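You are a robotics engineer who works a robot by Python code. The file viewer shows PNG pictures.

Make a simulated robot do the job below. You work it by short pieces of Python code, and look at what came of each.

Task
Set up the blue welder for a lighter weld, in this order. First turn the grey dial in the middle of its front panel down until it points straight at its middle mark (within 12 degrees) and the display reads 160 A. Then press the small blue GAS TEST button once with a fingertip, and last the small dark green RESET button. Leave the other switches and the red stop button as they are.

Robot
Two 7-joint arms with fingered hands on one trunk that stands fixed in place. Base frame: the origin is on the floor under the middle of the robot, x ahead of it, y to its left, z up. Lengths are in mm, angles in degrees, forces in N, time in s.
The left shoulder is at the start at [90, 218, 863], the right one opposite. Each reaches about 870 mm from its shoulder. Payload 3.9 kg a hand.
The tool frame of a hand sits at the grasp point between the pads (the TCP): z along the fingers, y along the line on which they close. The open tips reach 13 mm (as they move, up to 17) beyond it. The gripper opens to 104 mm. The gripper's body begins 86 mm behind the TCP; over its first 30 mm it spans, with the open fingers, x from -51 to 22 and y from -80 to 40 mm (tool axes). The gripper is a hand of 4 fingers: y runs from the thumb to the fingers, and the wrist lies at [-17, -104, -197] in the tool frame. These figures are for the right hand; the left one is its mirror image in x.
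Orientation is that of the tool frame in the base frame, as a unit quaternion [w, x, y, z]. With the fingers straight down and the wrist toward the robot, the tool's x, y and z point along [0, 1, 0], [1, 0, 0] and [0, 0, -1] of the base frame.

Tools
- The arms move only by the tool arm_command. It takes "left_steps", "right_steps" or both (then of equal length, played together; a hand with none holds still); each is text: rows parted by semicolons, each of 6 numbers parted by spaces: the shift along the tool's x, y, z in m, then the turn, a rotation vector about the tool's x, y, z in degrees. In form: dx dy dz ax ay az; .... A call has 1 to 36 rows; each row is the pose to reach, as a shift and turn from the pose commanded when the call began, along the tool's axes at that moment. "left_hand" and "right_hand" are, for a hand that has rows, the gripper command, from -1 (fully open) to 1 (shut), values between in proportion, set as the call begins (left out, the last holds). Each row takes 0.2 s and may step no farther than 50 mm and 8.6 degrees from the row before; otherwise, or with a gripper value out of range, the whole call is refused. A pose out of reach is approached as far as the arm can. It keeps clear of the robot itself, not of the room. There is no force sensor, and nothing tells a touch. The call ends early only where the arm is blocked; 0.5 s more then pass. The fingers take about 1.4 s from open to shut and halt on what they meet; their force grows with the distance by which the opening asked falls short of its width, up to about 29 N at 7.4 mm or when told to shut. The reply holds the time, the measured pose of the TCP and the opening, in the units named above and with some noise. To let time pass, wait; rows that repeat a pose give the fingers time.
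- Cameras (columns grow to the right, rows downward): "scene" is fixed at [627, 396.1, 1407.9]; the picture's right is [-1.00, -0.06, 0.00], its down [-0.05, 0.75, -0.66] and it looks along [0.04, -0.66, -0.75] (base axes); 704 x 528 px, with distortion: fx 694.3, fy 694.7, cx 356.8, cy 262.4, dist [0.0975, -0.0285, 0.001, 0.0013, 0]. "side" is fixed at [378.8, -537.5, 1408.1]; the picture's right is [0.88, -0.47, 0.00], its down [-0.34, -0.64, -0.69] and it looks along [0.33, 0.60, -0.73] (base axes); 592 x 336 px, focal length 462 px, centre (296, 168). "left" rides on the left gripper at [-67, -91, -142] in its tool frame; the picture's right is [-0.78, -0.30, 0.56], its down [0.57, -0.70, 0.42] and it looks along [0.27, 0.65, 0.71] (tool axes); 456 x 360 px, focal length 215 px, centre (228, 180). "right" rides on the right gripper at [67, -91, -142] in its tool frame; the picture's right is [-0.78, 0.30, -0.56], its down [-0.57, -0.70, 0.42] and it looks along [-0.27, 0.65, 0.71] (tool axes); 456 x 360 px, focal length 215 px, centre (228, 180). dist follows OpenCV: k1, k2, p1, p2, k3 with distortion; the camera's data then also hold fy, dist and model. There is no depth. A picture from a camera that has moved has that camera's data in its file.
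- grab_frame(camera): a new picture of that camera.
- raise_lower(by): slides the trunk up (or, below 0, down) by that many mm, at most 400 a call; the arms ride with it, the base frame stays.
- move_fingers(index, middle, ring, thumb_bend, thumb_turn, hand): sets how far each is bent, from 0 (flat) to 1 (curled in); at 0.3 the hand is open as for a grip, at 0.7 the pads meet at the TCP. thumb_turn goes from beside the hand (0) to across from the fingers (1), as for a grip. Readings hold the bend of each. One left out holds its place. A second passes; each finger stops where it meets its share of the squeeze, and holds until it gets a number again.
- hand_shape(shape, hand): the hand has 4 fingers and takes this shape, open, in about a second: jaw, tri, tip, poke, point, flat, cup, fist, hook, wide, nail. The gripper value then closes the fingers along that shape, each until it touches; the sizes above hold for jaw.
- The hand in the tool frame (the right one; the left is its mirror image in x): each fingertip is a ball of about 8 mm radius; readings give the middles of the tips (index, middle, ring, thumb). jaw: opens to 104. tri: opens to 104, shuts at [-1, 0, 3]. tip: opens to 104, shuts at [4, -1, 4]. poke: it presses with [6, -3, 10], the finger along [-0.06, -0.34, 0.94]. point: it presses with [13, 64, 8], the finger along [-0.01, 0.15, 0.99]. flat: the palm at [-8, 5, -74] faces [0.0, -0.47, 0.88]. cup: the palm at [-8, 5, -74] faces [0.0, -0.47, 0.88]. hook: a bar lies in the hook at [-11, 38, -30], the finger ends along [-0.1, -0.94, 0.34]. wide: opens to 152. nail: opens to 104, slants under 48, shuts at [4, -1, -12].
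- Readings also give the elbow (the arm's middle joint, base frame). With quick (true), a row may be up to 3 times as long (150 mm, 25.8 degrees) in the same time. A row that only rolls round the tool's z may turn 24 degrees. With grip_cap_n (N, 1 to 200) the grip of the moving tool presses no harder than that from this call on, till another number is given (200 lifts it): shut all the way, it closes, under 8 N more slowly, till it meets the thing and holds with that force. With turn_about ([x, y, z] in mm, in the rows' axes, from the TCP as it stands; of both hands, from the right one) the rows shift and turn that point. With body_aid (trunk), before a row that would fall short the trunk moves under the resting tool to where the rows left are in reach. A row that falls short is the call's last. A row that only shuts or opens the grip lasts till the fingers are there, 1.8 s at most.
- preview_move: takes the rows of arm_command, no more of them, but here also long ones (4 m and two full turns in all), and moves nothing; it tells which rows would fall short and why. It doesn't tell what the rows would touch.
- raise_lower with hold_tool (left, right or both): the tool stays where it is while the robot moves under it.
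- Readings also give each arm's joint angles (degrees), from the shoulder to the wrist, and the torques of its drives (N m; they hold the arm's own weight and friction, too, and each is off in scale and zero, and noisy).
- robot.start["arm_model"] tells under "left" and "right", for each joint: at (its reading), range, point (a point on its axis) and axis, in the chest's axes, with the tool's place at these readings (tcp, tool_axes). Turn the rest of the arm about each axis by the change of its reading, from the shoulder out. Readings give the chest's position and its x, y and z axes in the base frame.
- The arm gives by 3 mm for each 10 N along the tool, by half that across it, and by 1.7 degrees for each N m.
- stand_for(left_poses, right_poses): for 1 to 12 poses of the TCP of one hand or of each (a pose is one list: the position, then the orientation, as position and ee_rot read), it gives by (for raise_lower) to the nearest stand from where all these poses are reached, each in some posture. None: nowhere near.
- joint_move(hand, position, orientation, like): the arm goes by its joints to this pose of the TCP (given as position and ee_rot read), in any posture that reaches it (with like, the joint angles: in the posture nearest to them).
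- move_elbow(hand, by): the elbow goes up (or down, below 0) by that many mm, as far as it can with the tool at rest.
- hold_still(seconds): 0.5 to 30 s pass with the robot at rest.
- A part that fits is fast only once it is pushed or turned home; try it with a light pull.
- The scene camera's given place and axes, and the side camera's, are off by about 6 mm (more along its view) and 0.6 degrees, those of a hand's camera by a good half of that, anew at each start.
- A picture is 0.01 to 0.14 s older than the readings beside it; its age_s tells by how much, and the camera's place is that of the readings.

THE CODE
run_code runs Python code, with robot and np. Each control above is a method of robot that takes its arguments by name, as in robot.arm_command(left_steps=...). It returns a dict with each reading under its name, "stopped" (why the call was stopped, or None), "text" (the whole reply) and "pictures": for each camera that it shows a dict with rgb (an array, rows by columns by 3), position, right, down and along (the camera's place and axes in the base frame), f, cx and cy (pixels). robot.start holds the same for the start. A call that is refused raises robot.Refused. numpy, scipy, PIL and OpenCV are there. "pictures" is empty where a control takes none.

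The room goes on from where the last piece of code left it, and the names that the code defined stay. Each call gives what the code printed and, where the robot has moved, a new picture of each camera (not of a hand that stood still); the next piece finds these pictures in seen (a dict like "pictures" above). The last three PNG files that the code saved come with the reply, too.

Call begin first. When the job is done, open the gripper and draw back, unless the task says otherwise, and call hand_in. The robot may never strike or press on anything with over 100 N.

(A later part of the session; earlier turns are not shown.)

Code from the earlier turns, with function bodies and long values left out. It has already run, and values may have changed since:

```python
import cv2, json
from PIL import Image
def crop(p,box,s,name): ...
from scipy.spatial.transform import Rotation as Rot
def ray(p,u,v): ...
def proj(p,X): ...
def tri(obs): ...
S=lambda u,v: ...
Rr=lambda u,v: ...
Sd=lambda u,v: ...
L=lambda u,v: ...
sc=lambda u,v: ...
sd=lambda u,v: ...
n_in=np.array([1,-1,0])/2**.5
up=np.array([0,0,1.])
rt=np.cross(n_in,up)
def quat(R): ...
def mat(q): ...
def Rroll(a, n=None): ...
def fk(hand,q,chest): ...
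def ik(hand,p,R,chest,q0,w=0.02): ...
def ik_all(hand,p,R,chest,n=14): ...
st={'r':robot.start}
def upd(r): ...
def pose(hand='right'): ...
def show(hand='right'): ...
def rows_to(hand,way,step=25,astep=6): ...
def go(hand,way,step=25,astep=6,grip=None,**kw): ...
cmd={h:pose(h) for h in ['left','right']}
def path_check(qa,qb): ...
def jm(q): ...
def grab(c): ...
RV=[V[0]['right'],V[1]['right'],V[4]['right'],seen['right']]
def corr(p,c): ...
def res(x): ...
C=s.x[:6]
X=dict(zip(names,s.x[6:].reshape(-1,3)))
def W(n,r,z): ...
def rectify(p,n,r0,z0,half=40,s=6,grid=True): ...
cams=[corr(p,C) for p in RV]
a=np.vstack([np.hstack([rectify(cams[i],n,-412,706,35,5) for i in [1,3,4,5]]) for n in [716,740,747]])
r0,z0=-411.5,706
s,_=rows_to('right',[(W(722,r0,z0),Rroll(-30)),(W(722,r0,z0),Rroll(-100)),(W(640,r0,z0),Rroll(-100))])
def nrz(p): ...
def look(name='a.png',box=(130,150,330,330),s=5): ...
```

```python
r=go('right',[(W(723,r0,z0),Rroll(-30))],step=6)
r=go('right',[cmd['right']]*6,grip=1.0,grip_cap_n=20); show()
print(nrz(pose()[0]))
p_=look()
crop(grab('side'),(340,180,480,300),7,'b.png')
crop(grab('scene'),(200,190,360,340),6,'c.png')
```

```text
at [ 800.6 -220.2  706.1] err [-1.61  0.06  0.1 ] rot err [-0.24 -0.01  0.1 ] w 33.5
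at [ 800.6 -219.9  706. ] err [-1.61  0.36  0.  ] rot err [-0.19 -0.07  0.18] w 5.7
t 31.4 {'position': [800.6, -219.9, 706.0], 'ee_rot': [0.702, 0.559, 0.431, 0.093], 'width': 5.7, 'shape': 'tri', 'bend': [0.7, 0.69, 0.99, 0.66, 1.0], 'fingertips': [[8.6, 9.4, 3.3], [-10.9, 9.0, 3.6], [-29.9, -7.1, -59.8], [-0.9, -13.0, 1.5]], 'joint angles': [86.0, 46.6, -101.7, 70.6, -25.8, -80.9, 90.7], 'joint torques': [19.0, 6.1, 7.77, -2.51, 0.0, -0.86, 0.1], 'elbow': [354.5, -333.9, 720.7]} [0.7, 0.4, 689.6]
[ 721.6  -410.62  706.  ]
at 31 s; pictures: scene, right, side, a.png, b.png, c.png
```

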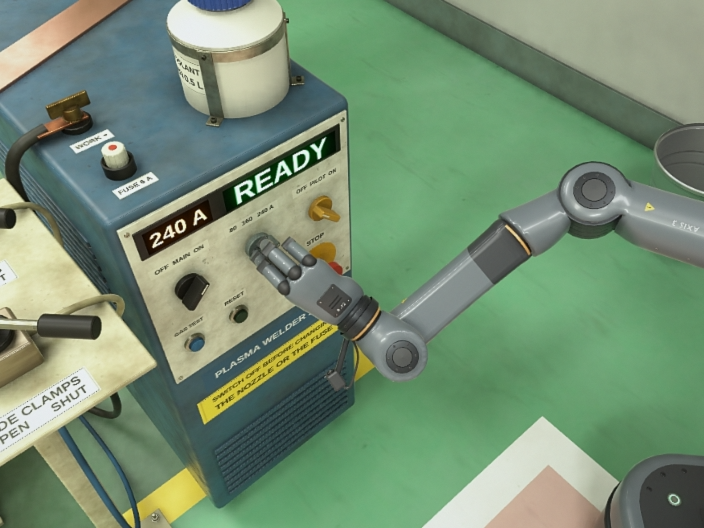

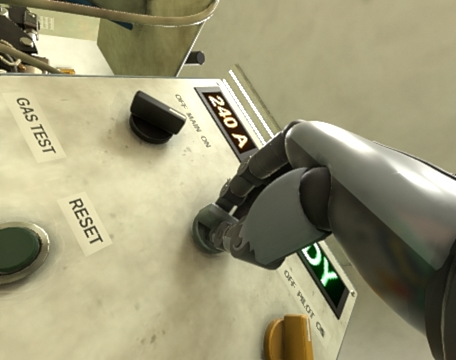

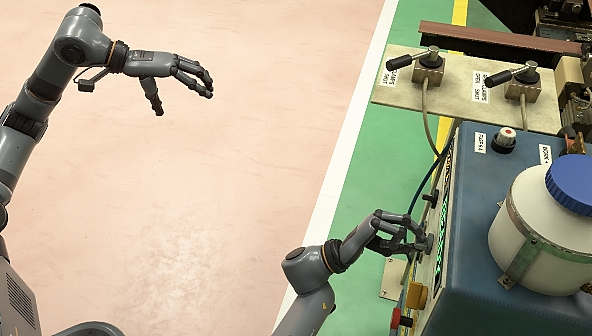

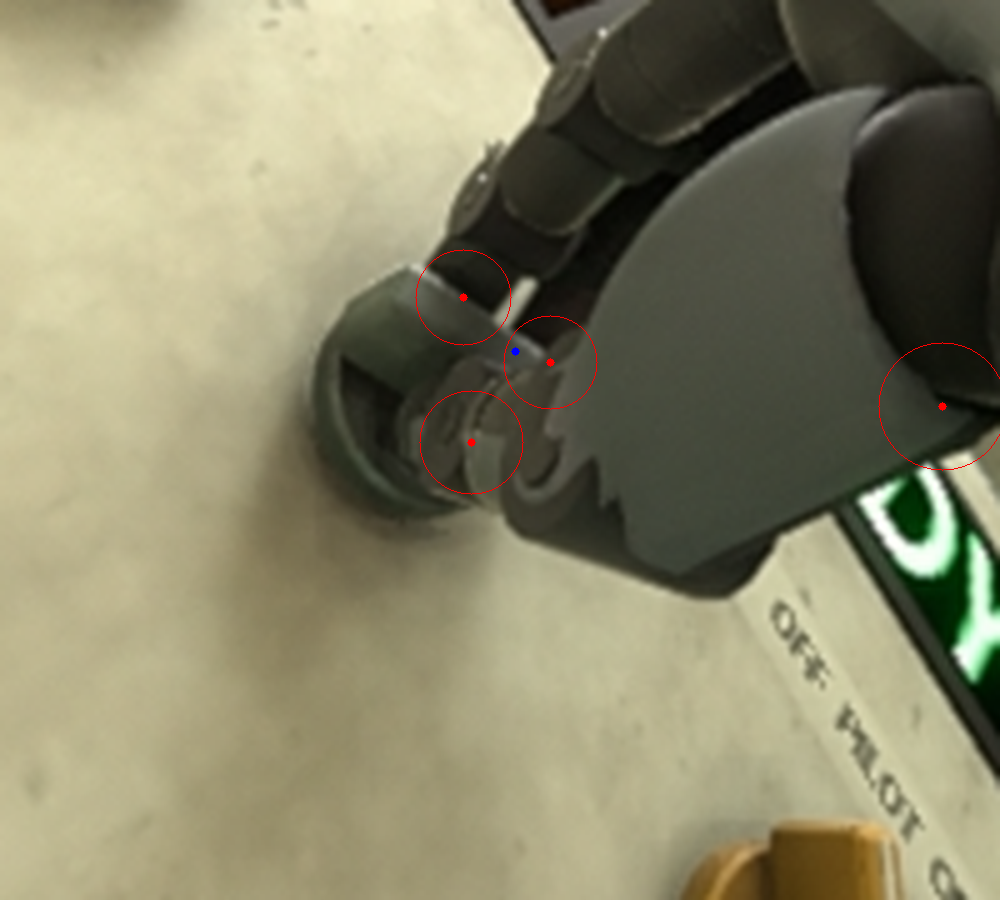

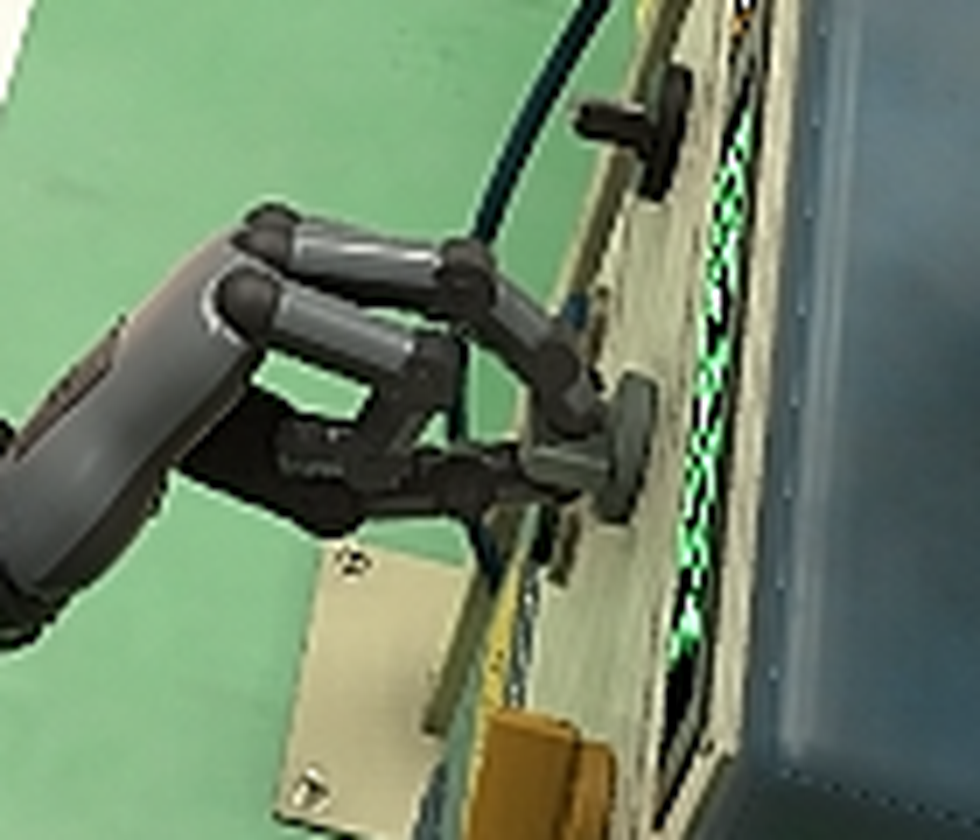

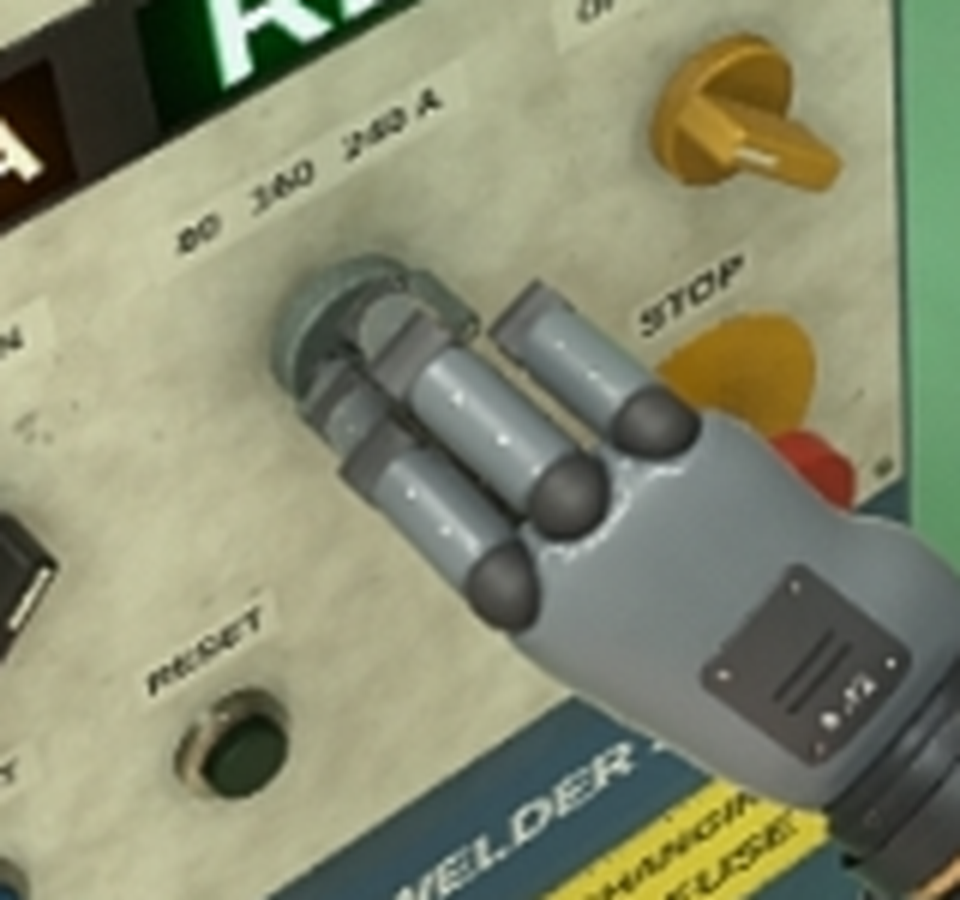

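```python
pc0,Rc0=cmd['right']; off=np.array([0,-1.0,0]); cen=pc0+Rc0@off
def turn(a): 
    R=Rroll(a); return (cen-R@off,R)
r=go('right',[turn(a) for a in range(-33,-61,-3)],astep=3.5); show()
print(nrz(pose()[0]))
p_=look()
crop(grab('side'),(340,180,480,300),7,'b.png')
crop(grab('scene'),(130,170,360,340),5,'c.png')
```

```text
at [ 801.5 -220.   705.6] err [-0.97  0.   -0.03] rot err [ 0.06 -0.17  0.22] w 5.8
t 33.7 {'position': [801.5, -220.0, 705.6], 'ee_rot': [0.702, 0.43, 0.561, -0.09], 'width': 5.8, 'shape': 'tri', 'bend': [0.69, 0.7, 1.0, 0.66, 1.0], 'fingertips': [[7.7, 9.2, 3.8], [-10.4, 8.8, 1.9], [-29.8, -6.1, -64.1], [0.7, -12.7, 1.8]], 'joint angles': [93.2, 55.1, -106.7, 81.8, -17.9, -65.0, 65.2], 'joint torques': [17.94, 5.14, 7.96, -2.19, 0.03, -0.56, 0.06], 'elbow': [335.7, -361.5, 759.9]} [0.6, 0.4, 689.7]
[ 722.31 -411.18  705.6 ]
at 34 s; pictures: scene, right, side, a.png, b.png, c.png
```

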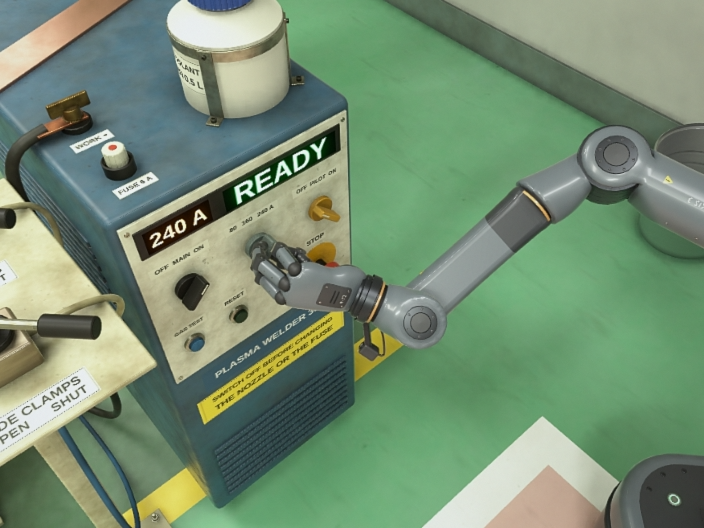

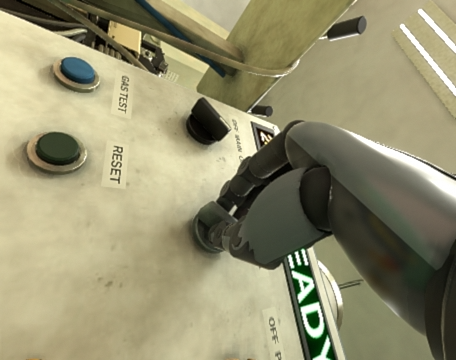

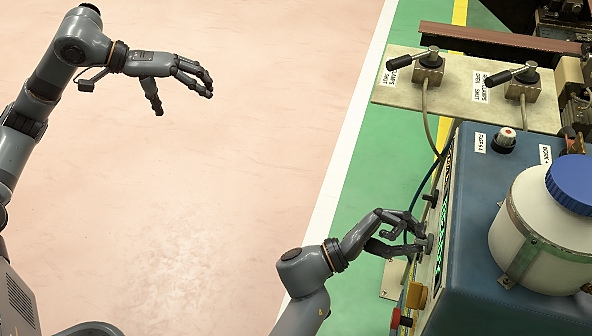

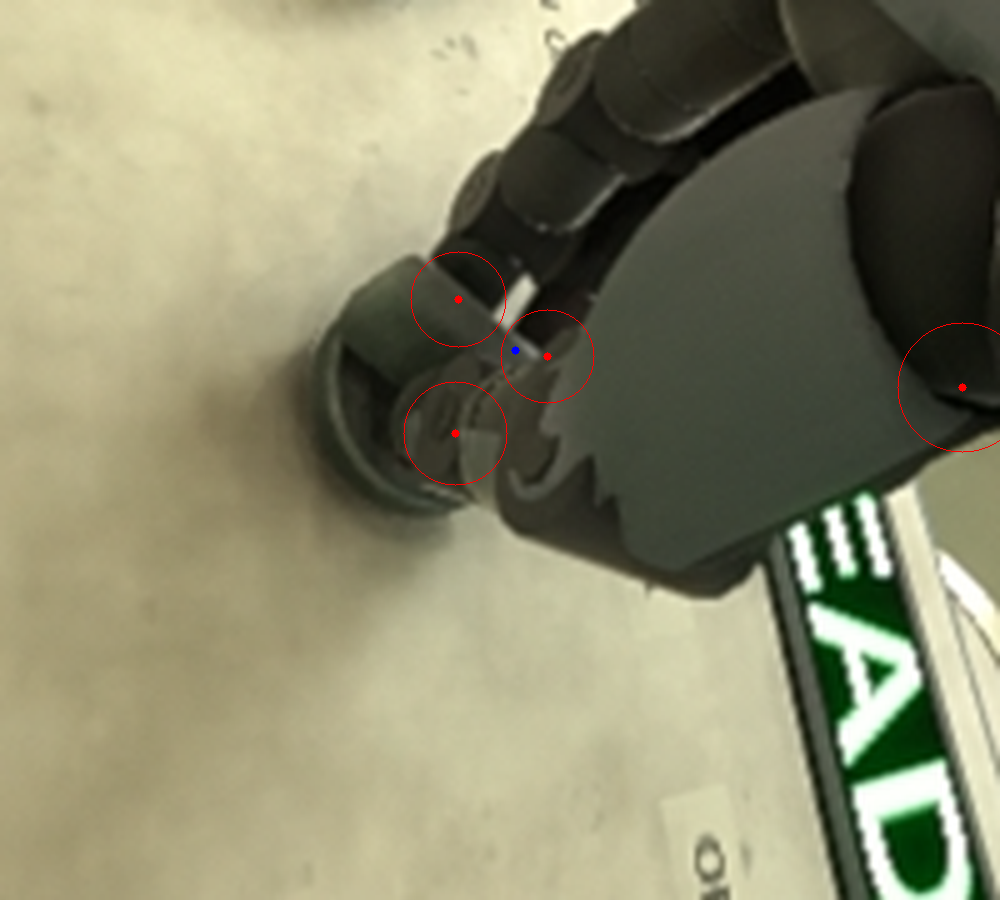

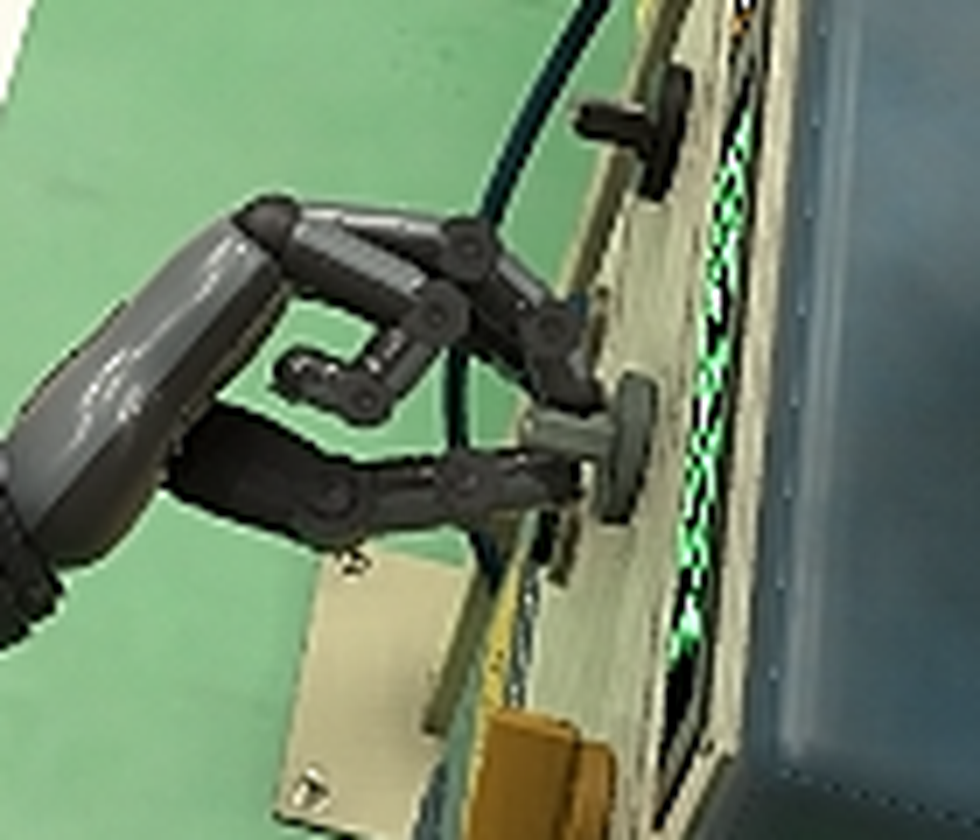

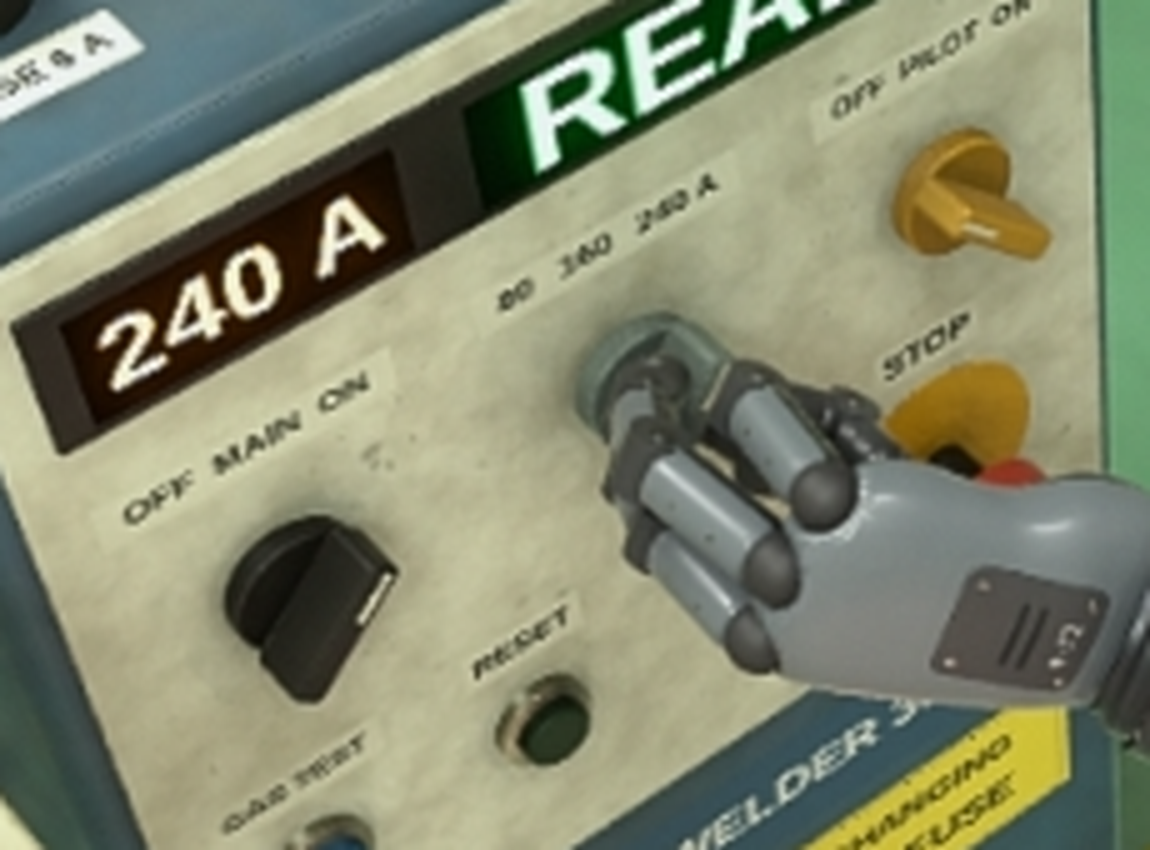

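```python
r=go('right',[turn(a) for a in range(-63,-94,-3)],astep=3.5); show()
print(nrz(pose()[0]))
p_=look()
crop(grab('side'),(340,180,480,300),7,'b.png')
crop(grab('scene'),(130,170,360,340),5,'c.png')
```

```text
at [ 801.7 -220.6  704.4] err [-0.87 -0.69 -0.68] rot err [-0.1   0.12  0.25] w 5.8
t 36.4 {'position': [801.7, -220.6, 704.4], 'ee_rot': [0.646, 0.251, 0.661, -0.287], 'width': 5.8, 'shape': 'tri', 'bend': [0.69, 0.7, 1.0, 0.66, 1.0], 'fingertips': [[8.1, 9.6, 3.5], [-10.4, 8.8, 1.9], [-30.3, -3.7, -64.6], [-0.3, -13.0, 2.1]], 'joint angles': [104.7, 57.9, -114.4, 88.0, 5.6, -50.6, 29.4], 'joint torques': [18.33, 3.88, 8.11, -3.66, -0.35, -0.63, 0.0], 'elbow': [322.0, -361.4, 808.0]} [-0.7, -0.3, 687.8]
[ 722.88 -410.9   704.4 ]
at 36 s; pictures: scene, right, side, a.png, b.png, c.png
```

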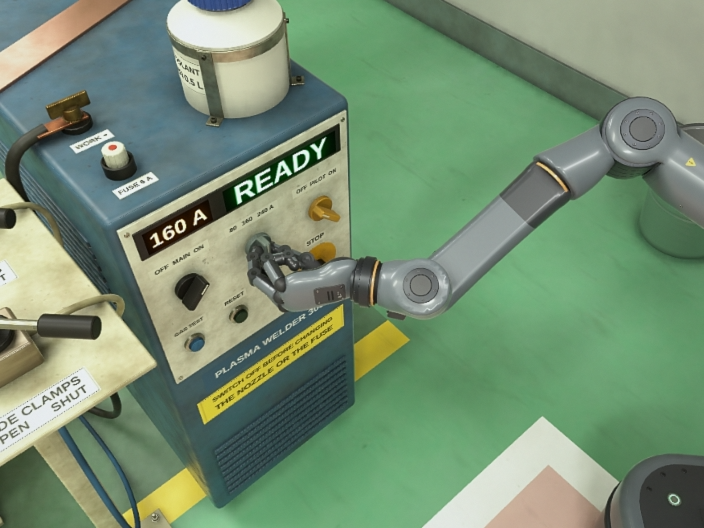

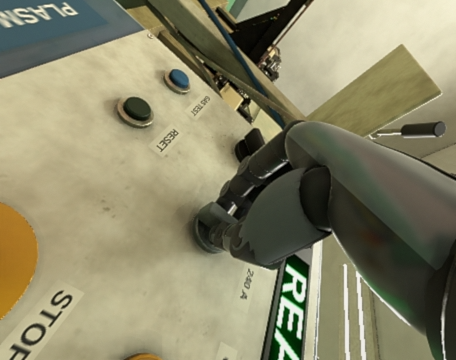

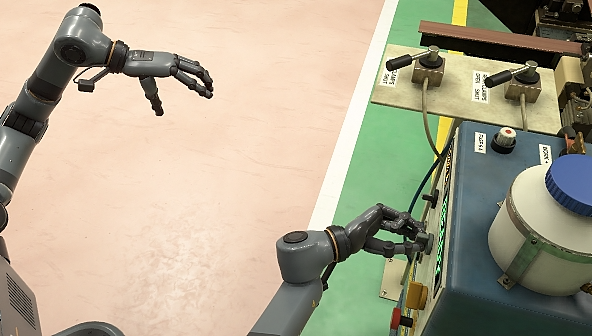

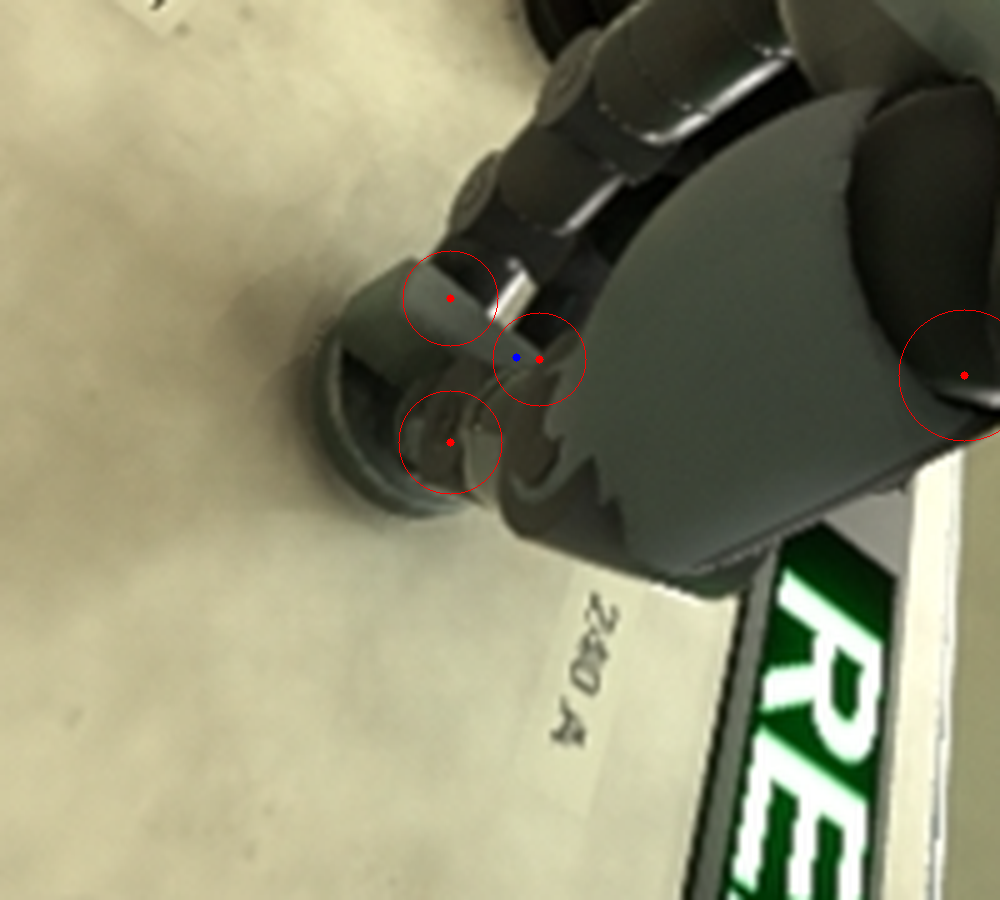

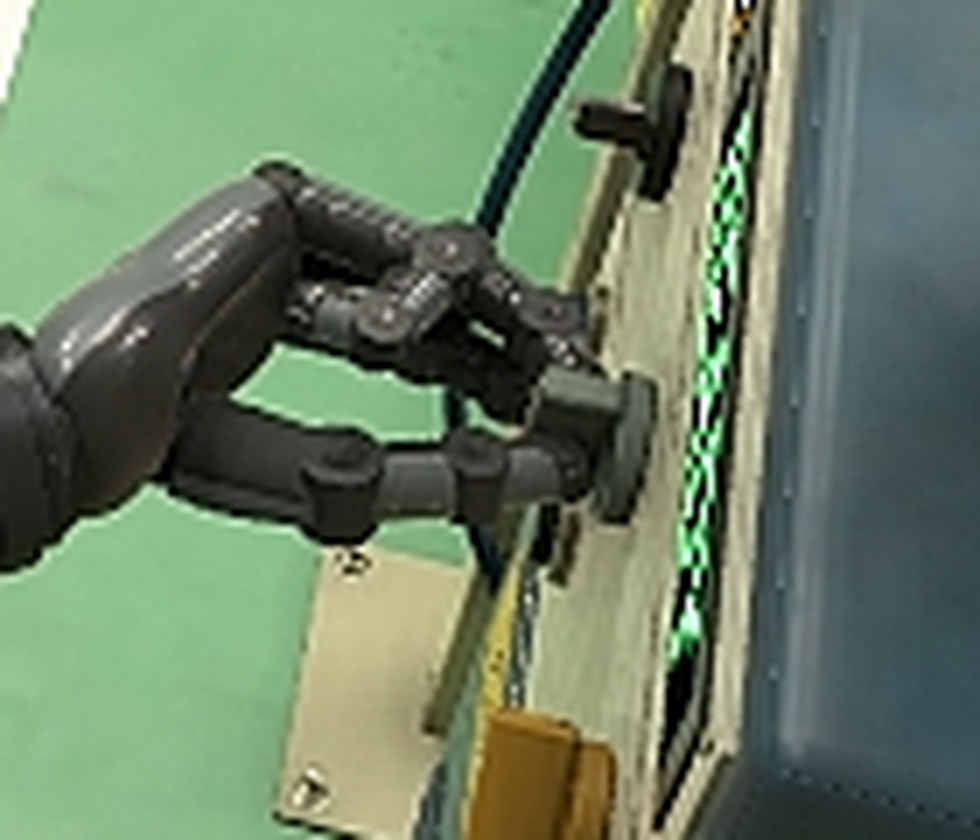

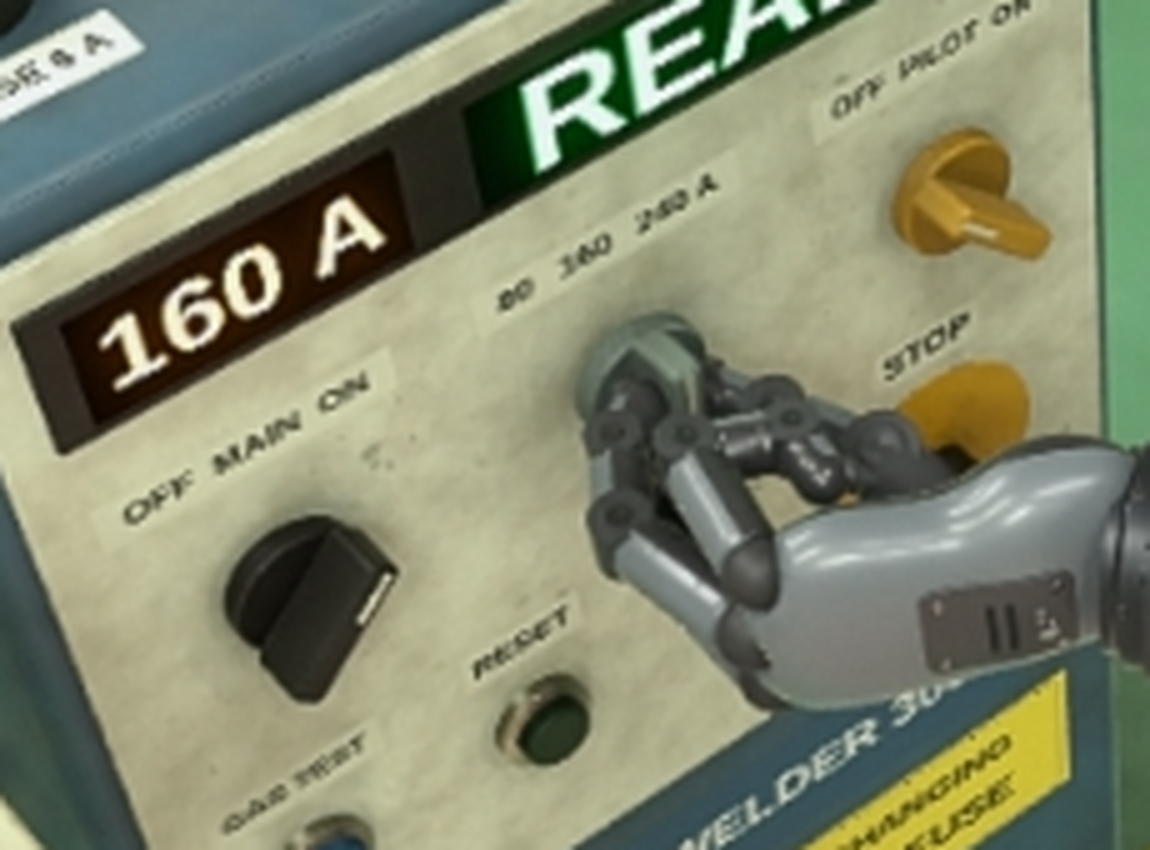

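```python
r=go('right',[cmd['right']]*5,grip=0.3); print(r['right_fingertips'])
r=go('right',[(W(690,r0,z0),cmd['right'][1])],step=8)
r=go('right',[(W(625,r0-25,z0+40),Rroll(-80))])
upd(robot.hold_still(seconds=0.5))
p_=grab('right'); ps=grab('scene')
Image.fromarray(np.hstack([rectify(corr(p_,C),716,r0,z0,60,6),rectify(corr(p_,C),748,r0,z0,60,6)])).save('a.png')
crop(ps,(130,170,360,340),5,'c.png')
```

```text
at [ 804.  -218.8  704.3] err [ 1.43  1.11 -0.78] rot err [ 0.06 -0.12  0.18] w 36.9
[[9.1, 27.0, 3.9], [-11.4, 26.2, 4.2], [-29.7, -6.9, -53.9], [0.8, -26.4, 2.7]]
at [ 777.9 -195.4  705.1] err [-0.98  1.53 -0.9 ] rot err [-0.02 -0.09  0.11] w 36.9
at [ 749.3 -133.4  744.7] err [-1.29 -0.11 -1.3 ] rot err [-0.05  0.05 -0.16] w 36.9
at 42 s; pictures: scene, right, side, a.png, c.png
```

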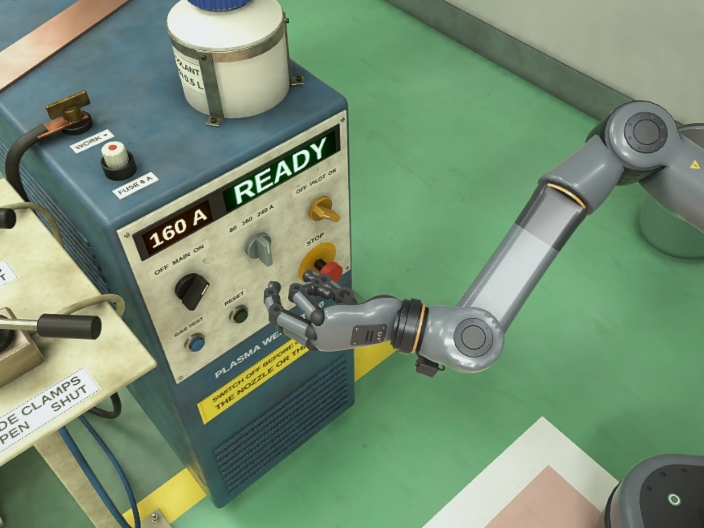

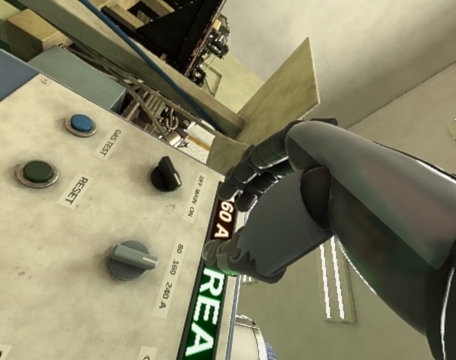

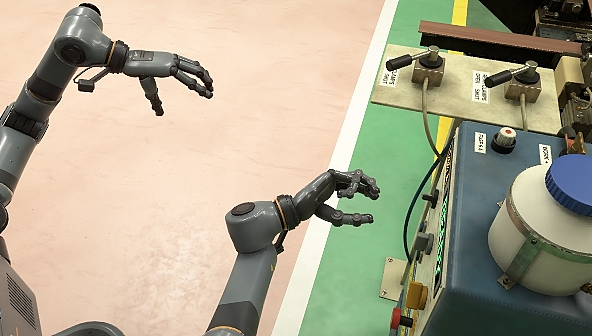

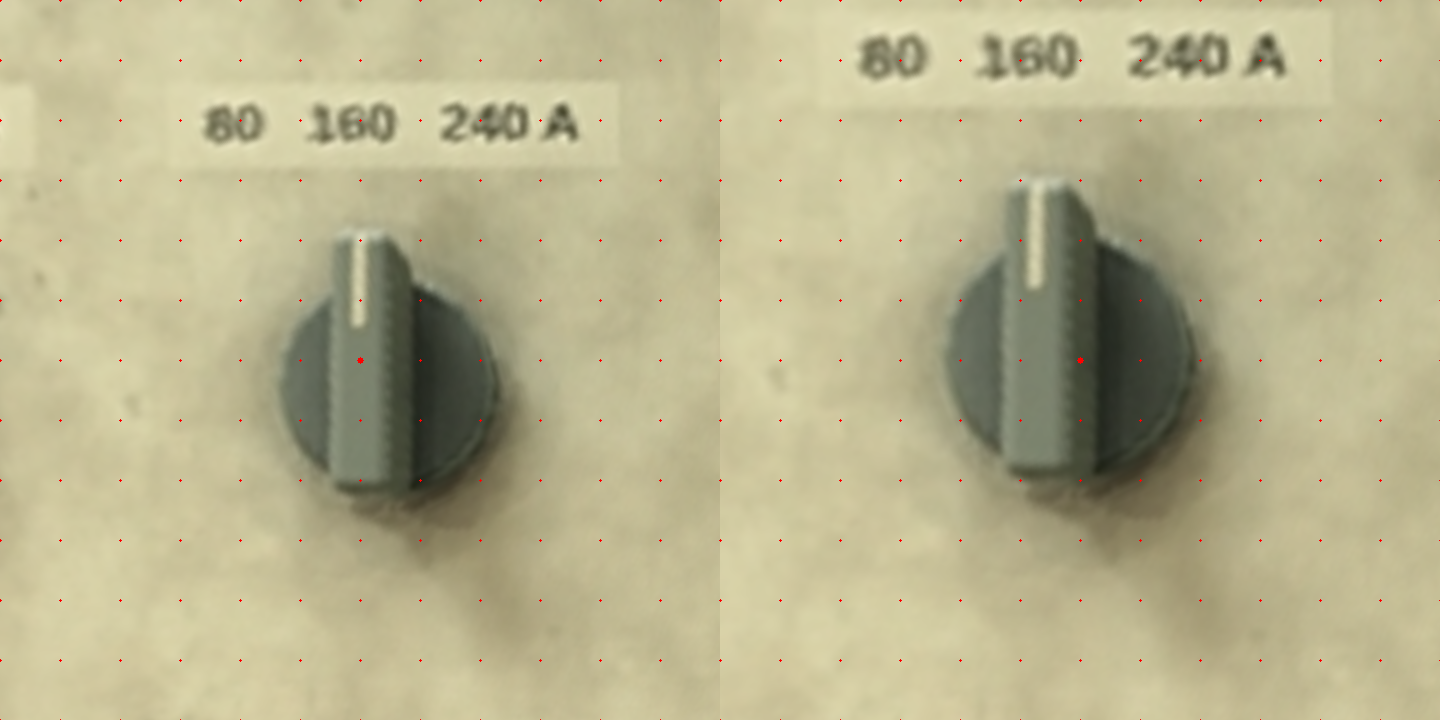

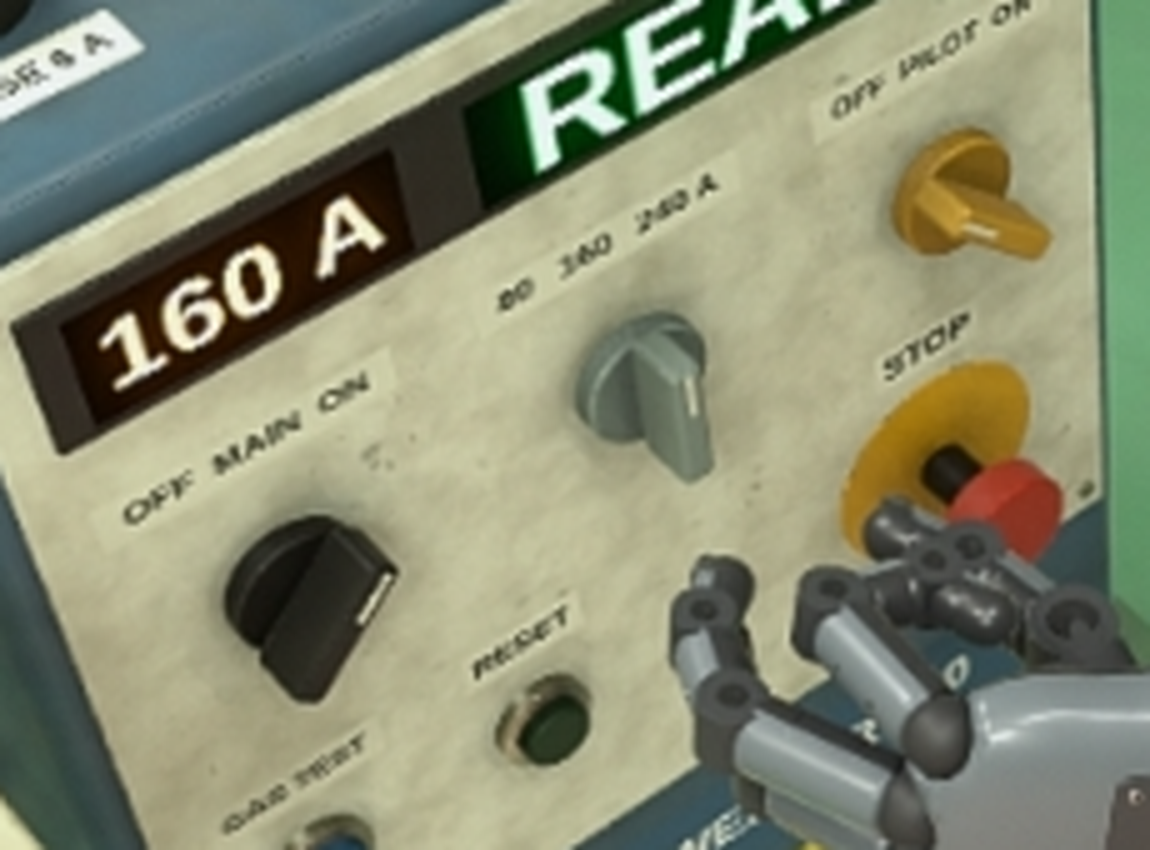

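```python
r=go('right',[(W(610,-480,690),Rroll(-80))])
r=upd(robot.raise_lower(by=-70)); cmd={h:pose(h) for h in ['left','right']}
r=upd(robot.hand_shape(shape='poke',hand='right')); show()
fd=np.array([-0.06,-0.34,0.94]); fd/=np.linalg.norm(fd)
tip=np.array([6,-3,10.])
def Rpoke(a,frac=1.0):
    rv=np.cross(fd,[0,0,1]); rv=rv/np.linalg.norm(rv)*np.arccos(fd[2])*frac
    return Rroll(a)@Rot.from_rotvec(rv).as_matrix()
Rp=Rpoke(-80); print(Rp@fd)
B=W(738,-536.4,591.5); G=W(738,-461.6,591.5)
way=[(B-n_in*60-Rp@tip,Rp),(B+n_in*10-Rp@tip,Rp),(B-n_in*60-Rp@tip,Rp),(G-n_in*60-Rp@tip,Rp),(G+n_in*10-Rp@tip,Rp)]
s,_=rows_to('right',way); print(robot.preview_move(right_steps=s)['text'])
```

```text
at [769.9 -91.3 690.1] err [-0.85  0.62  0.1 ] rot err [-0.26 -0.04 -0.18] w 36.9
t 45.6 {'position': [770.2, -91.2, 618.8], 'ee_rot': [0.675, 0.326, 0.626, -0.215], 'width': 0.0, 'shape': 'poke', 'bend': [0.69, 0.92, 0.93, 1.0, 0.93], 'fingertips': [[6.9, 5.4, 4.5], [-11.1, -2.8, -44.3], [-30.2, -7.3, -49.7], [11.9, -0.8, -36.7]], 'joint angles': [102.6, 42.4, -110.5, 87.4, 3.6, -70.0, 41.2], 'joint torques': [18.05, 5.71, 7.83, -3.51, -0.47, -0.82, 0.04], 'elbow': [361.0, -297.3, 722.2]} [-1.0, 0.1, 619.0]
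[ 0.71 -0.71 -0.  ]
every row is in reach
right fingertips at the last pose, as now bent (base frame): [[855.0, -194.0, 592.0], [806.0, -183.0, 608.0], [797.0, -187.0, 626.0], [815.0, -181.0, 586.0]]
at 46 s; pictures: scene, right, left, side
```

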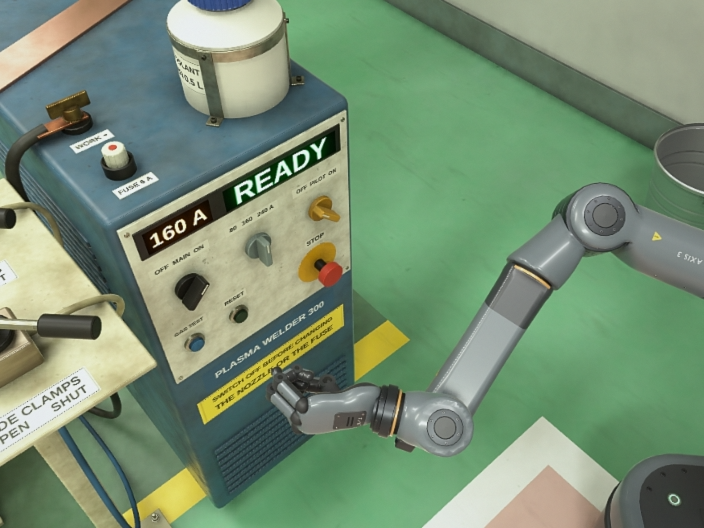

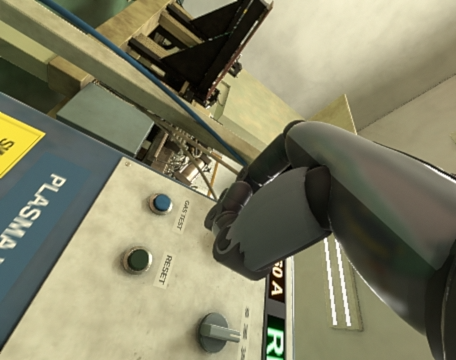

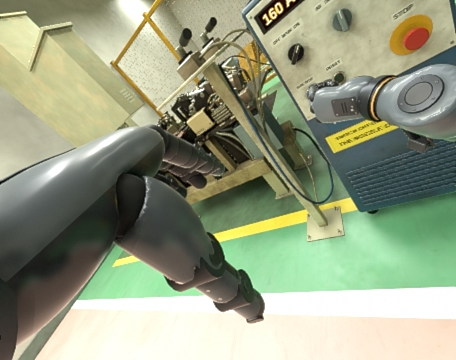

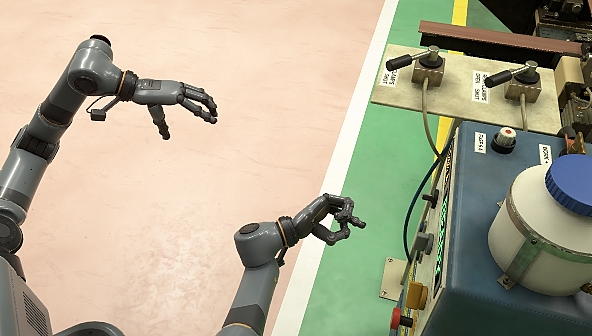

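```python
r=upd(robot.hold_still(seconds=0.5)); print(r['right_fingertips'])
ball=np.array(r['right_fingertips'][0])
def at(Bp,d): return (Bp+n_in*(d-8)-Rp@ball,Rp)
def ballpos():
    p,R=pose(); return nrz(p+R@np.array(st['r']['right_fingertips'][0]))
r=go('right',[at(B,-60)],step=20)
r=go('right',[at(B,-14)],step=10)
r=upd(robot.hold_still(seconds=0.5)); show(); print(ballpos())
p_=look(box=(130,130,310,290),s=6)
crop(grab('side'),(370,190,470,290),8,'b.png')
crop(grab('scene'),(150,280,290,400),7,'c.png')
```

```text
[[6.5, -0.9, 3.4], [-11.6, -3.3, -45.5], [-30.0, -7.1, -54.7], [7.4, -4.2, -39.4]]
at [849.7 -93.8 599.8] err [-0.17 -0.54  1.74] rot err [-0.02  0.04  0.08] w 0.0
at [ 881.5 -126.2  597.8] err [-0.89 -0.41 -0.26] rot err [-0.02  0.04  0.08] w 0.0
t 49.7 {'position': [881.5, -125.9, 598.0], 'ee_rot': [0.701, 0.211, 0.675, -0.091], 'width': 0.0, 'shape': 'poke', 'bend': [0.71, 0.93, 0.95, 1.0, 1.0], 'fingertips': [[6.5, -0.9, 3.4], [-11.6, -3.3, -45.5], [-30.0, -7.1, -54.7], [7.4, -4.2, -39.4]], 'joint angles': [92.9, 41.8, -107.2, 55.1, -34.6, -28.3, 71.6], 'joint torques': [20.47, 5.59, 7.15, -3.71, 0.64, -1.19, 0.03], 'elbow': [365.0, -305.7, 670.6]} [-1.2, 0.3, 616.0]
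[ 715.44 -535.69  591.44]
at 50 s; pictures: scene, right, side, a.png, b.png, c.png
```

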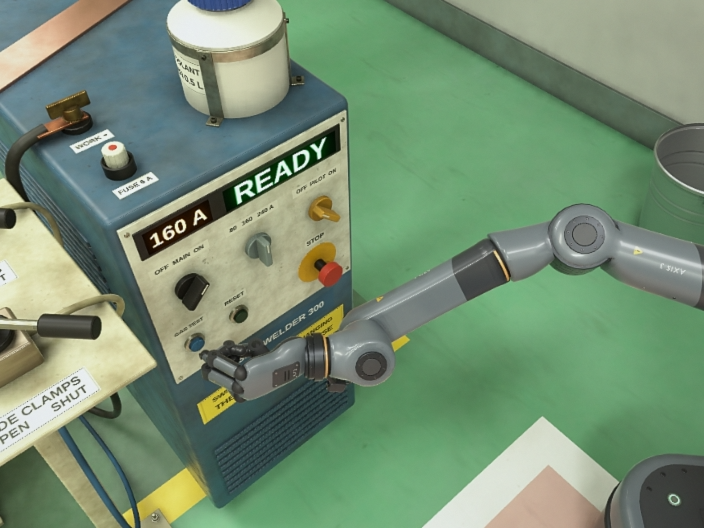

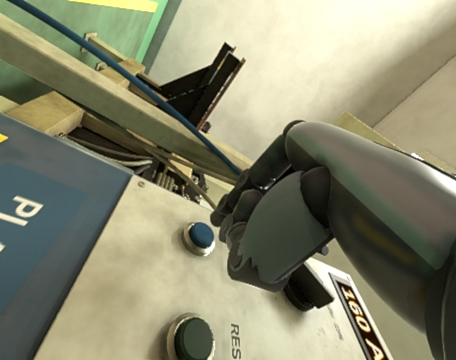

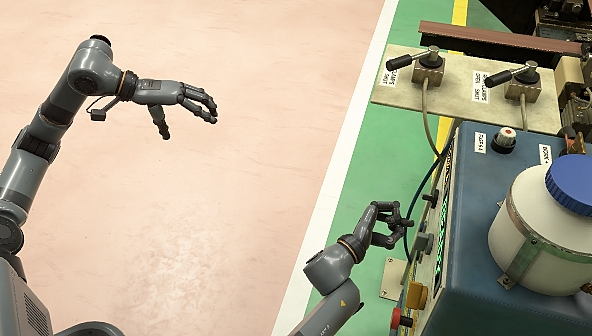

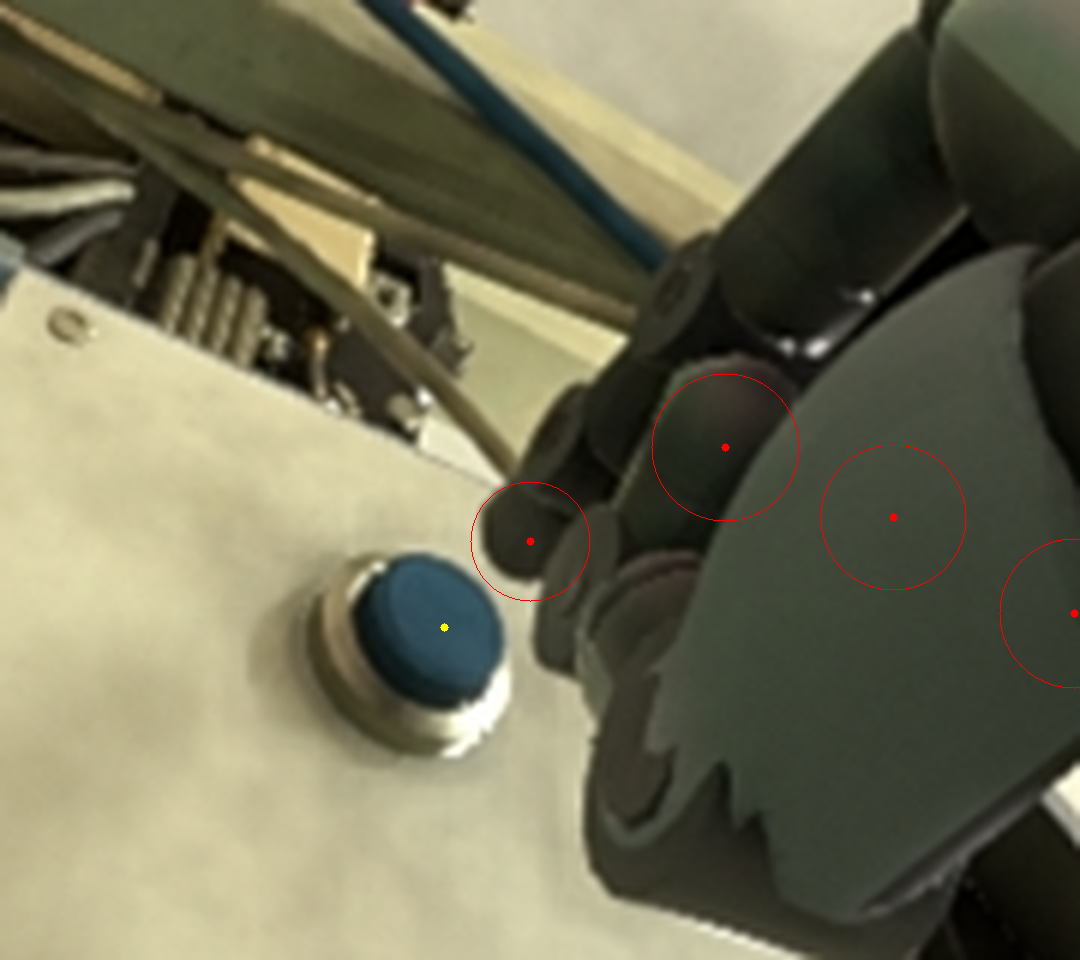

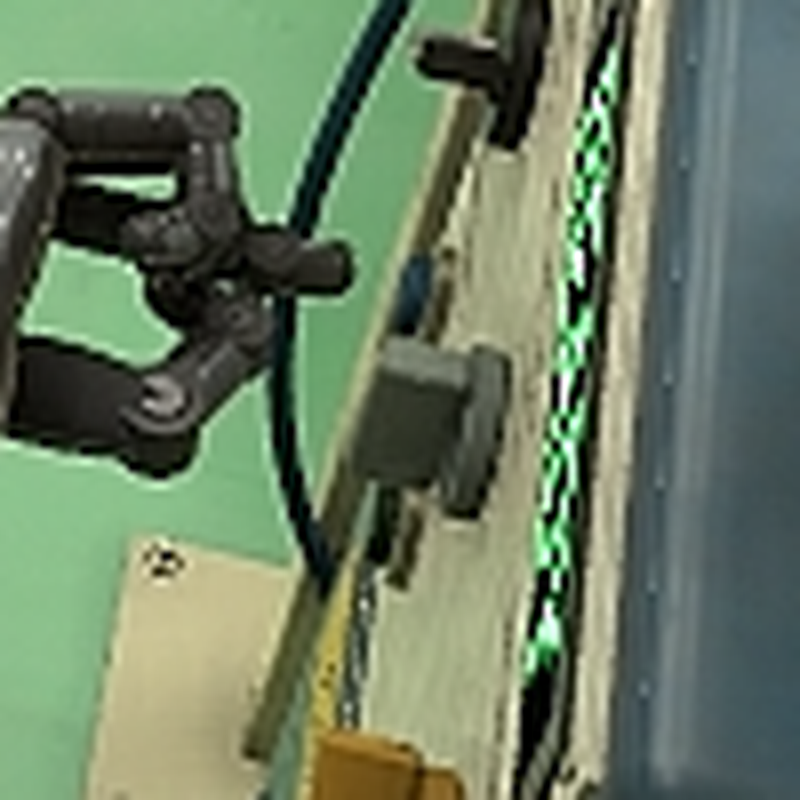

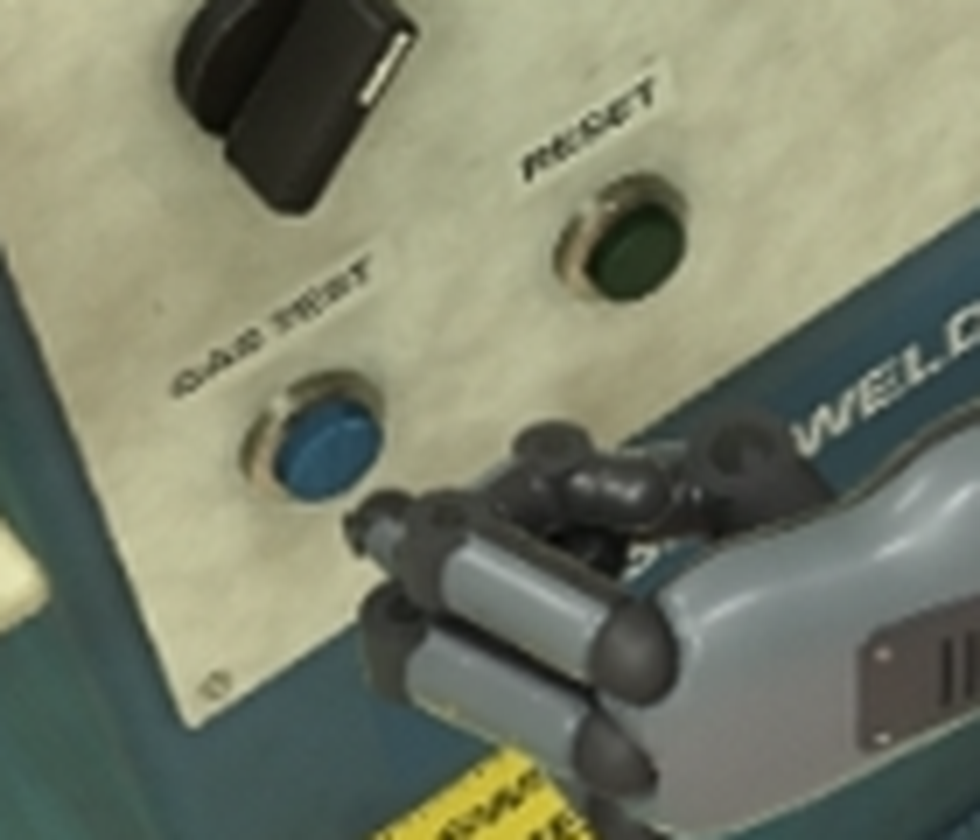

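```python
pre=grab('right')
r=go('right',[at(B,d) for d in(-10,-6,-3,0,2.5,5,7)]); show(); print(ballpos())
p_=look(box=(130,130,310,290),s=6)
crop(grab('side'),(370,190,470,290),8,'b.png')
crop(grab('scene'),(120,120,360,400),4,'c.png')
```

```text
at [ 895.3 -137.2  598.5] err [-1.94  3.44  0.44] rot err [0.18 0.23 0.28] w 0.0
t 51.6 {'position': [895.3, -137.2, 598.5], 'ee_rot': [0.7, 0.211, 0.677, -0.089], 'width': 0.0, 'shape': 'poke', 'bend': [0.71, 0.93, 0.95, 1.0, 1.0], 'fingertips': [[6.5, -0.9, 3.4], [-11.6, -3.3, -45.5], [-30.0, -7.1, -54.7], [7.4, -4.2, -39.4]], 'joint angles': [91.2, 39.8, -106.1, 48.2, -42.0, -24.6, 78.8], 'joint torques': [19.17, 9.73, 5.55, -6.16, 1.33, -1.45, -0.06], 'elbow': [367.1, -299.8, 665.0]} [0.1, -0.2, 621.8]
[ 733.16 -537.47  591.93]
at 52 s; pictures: scene, right, side, a.png, b.png, c.png
```

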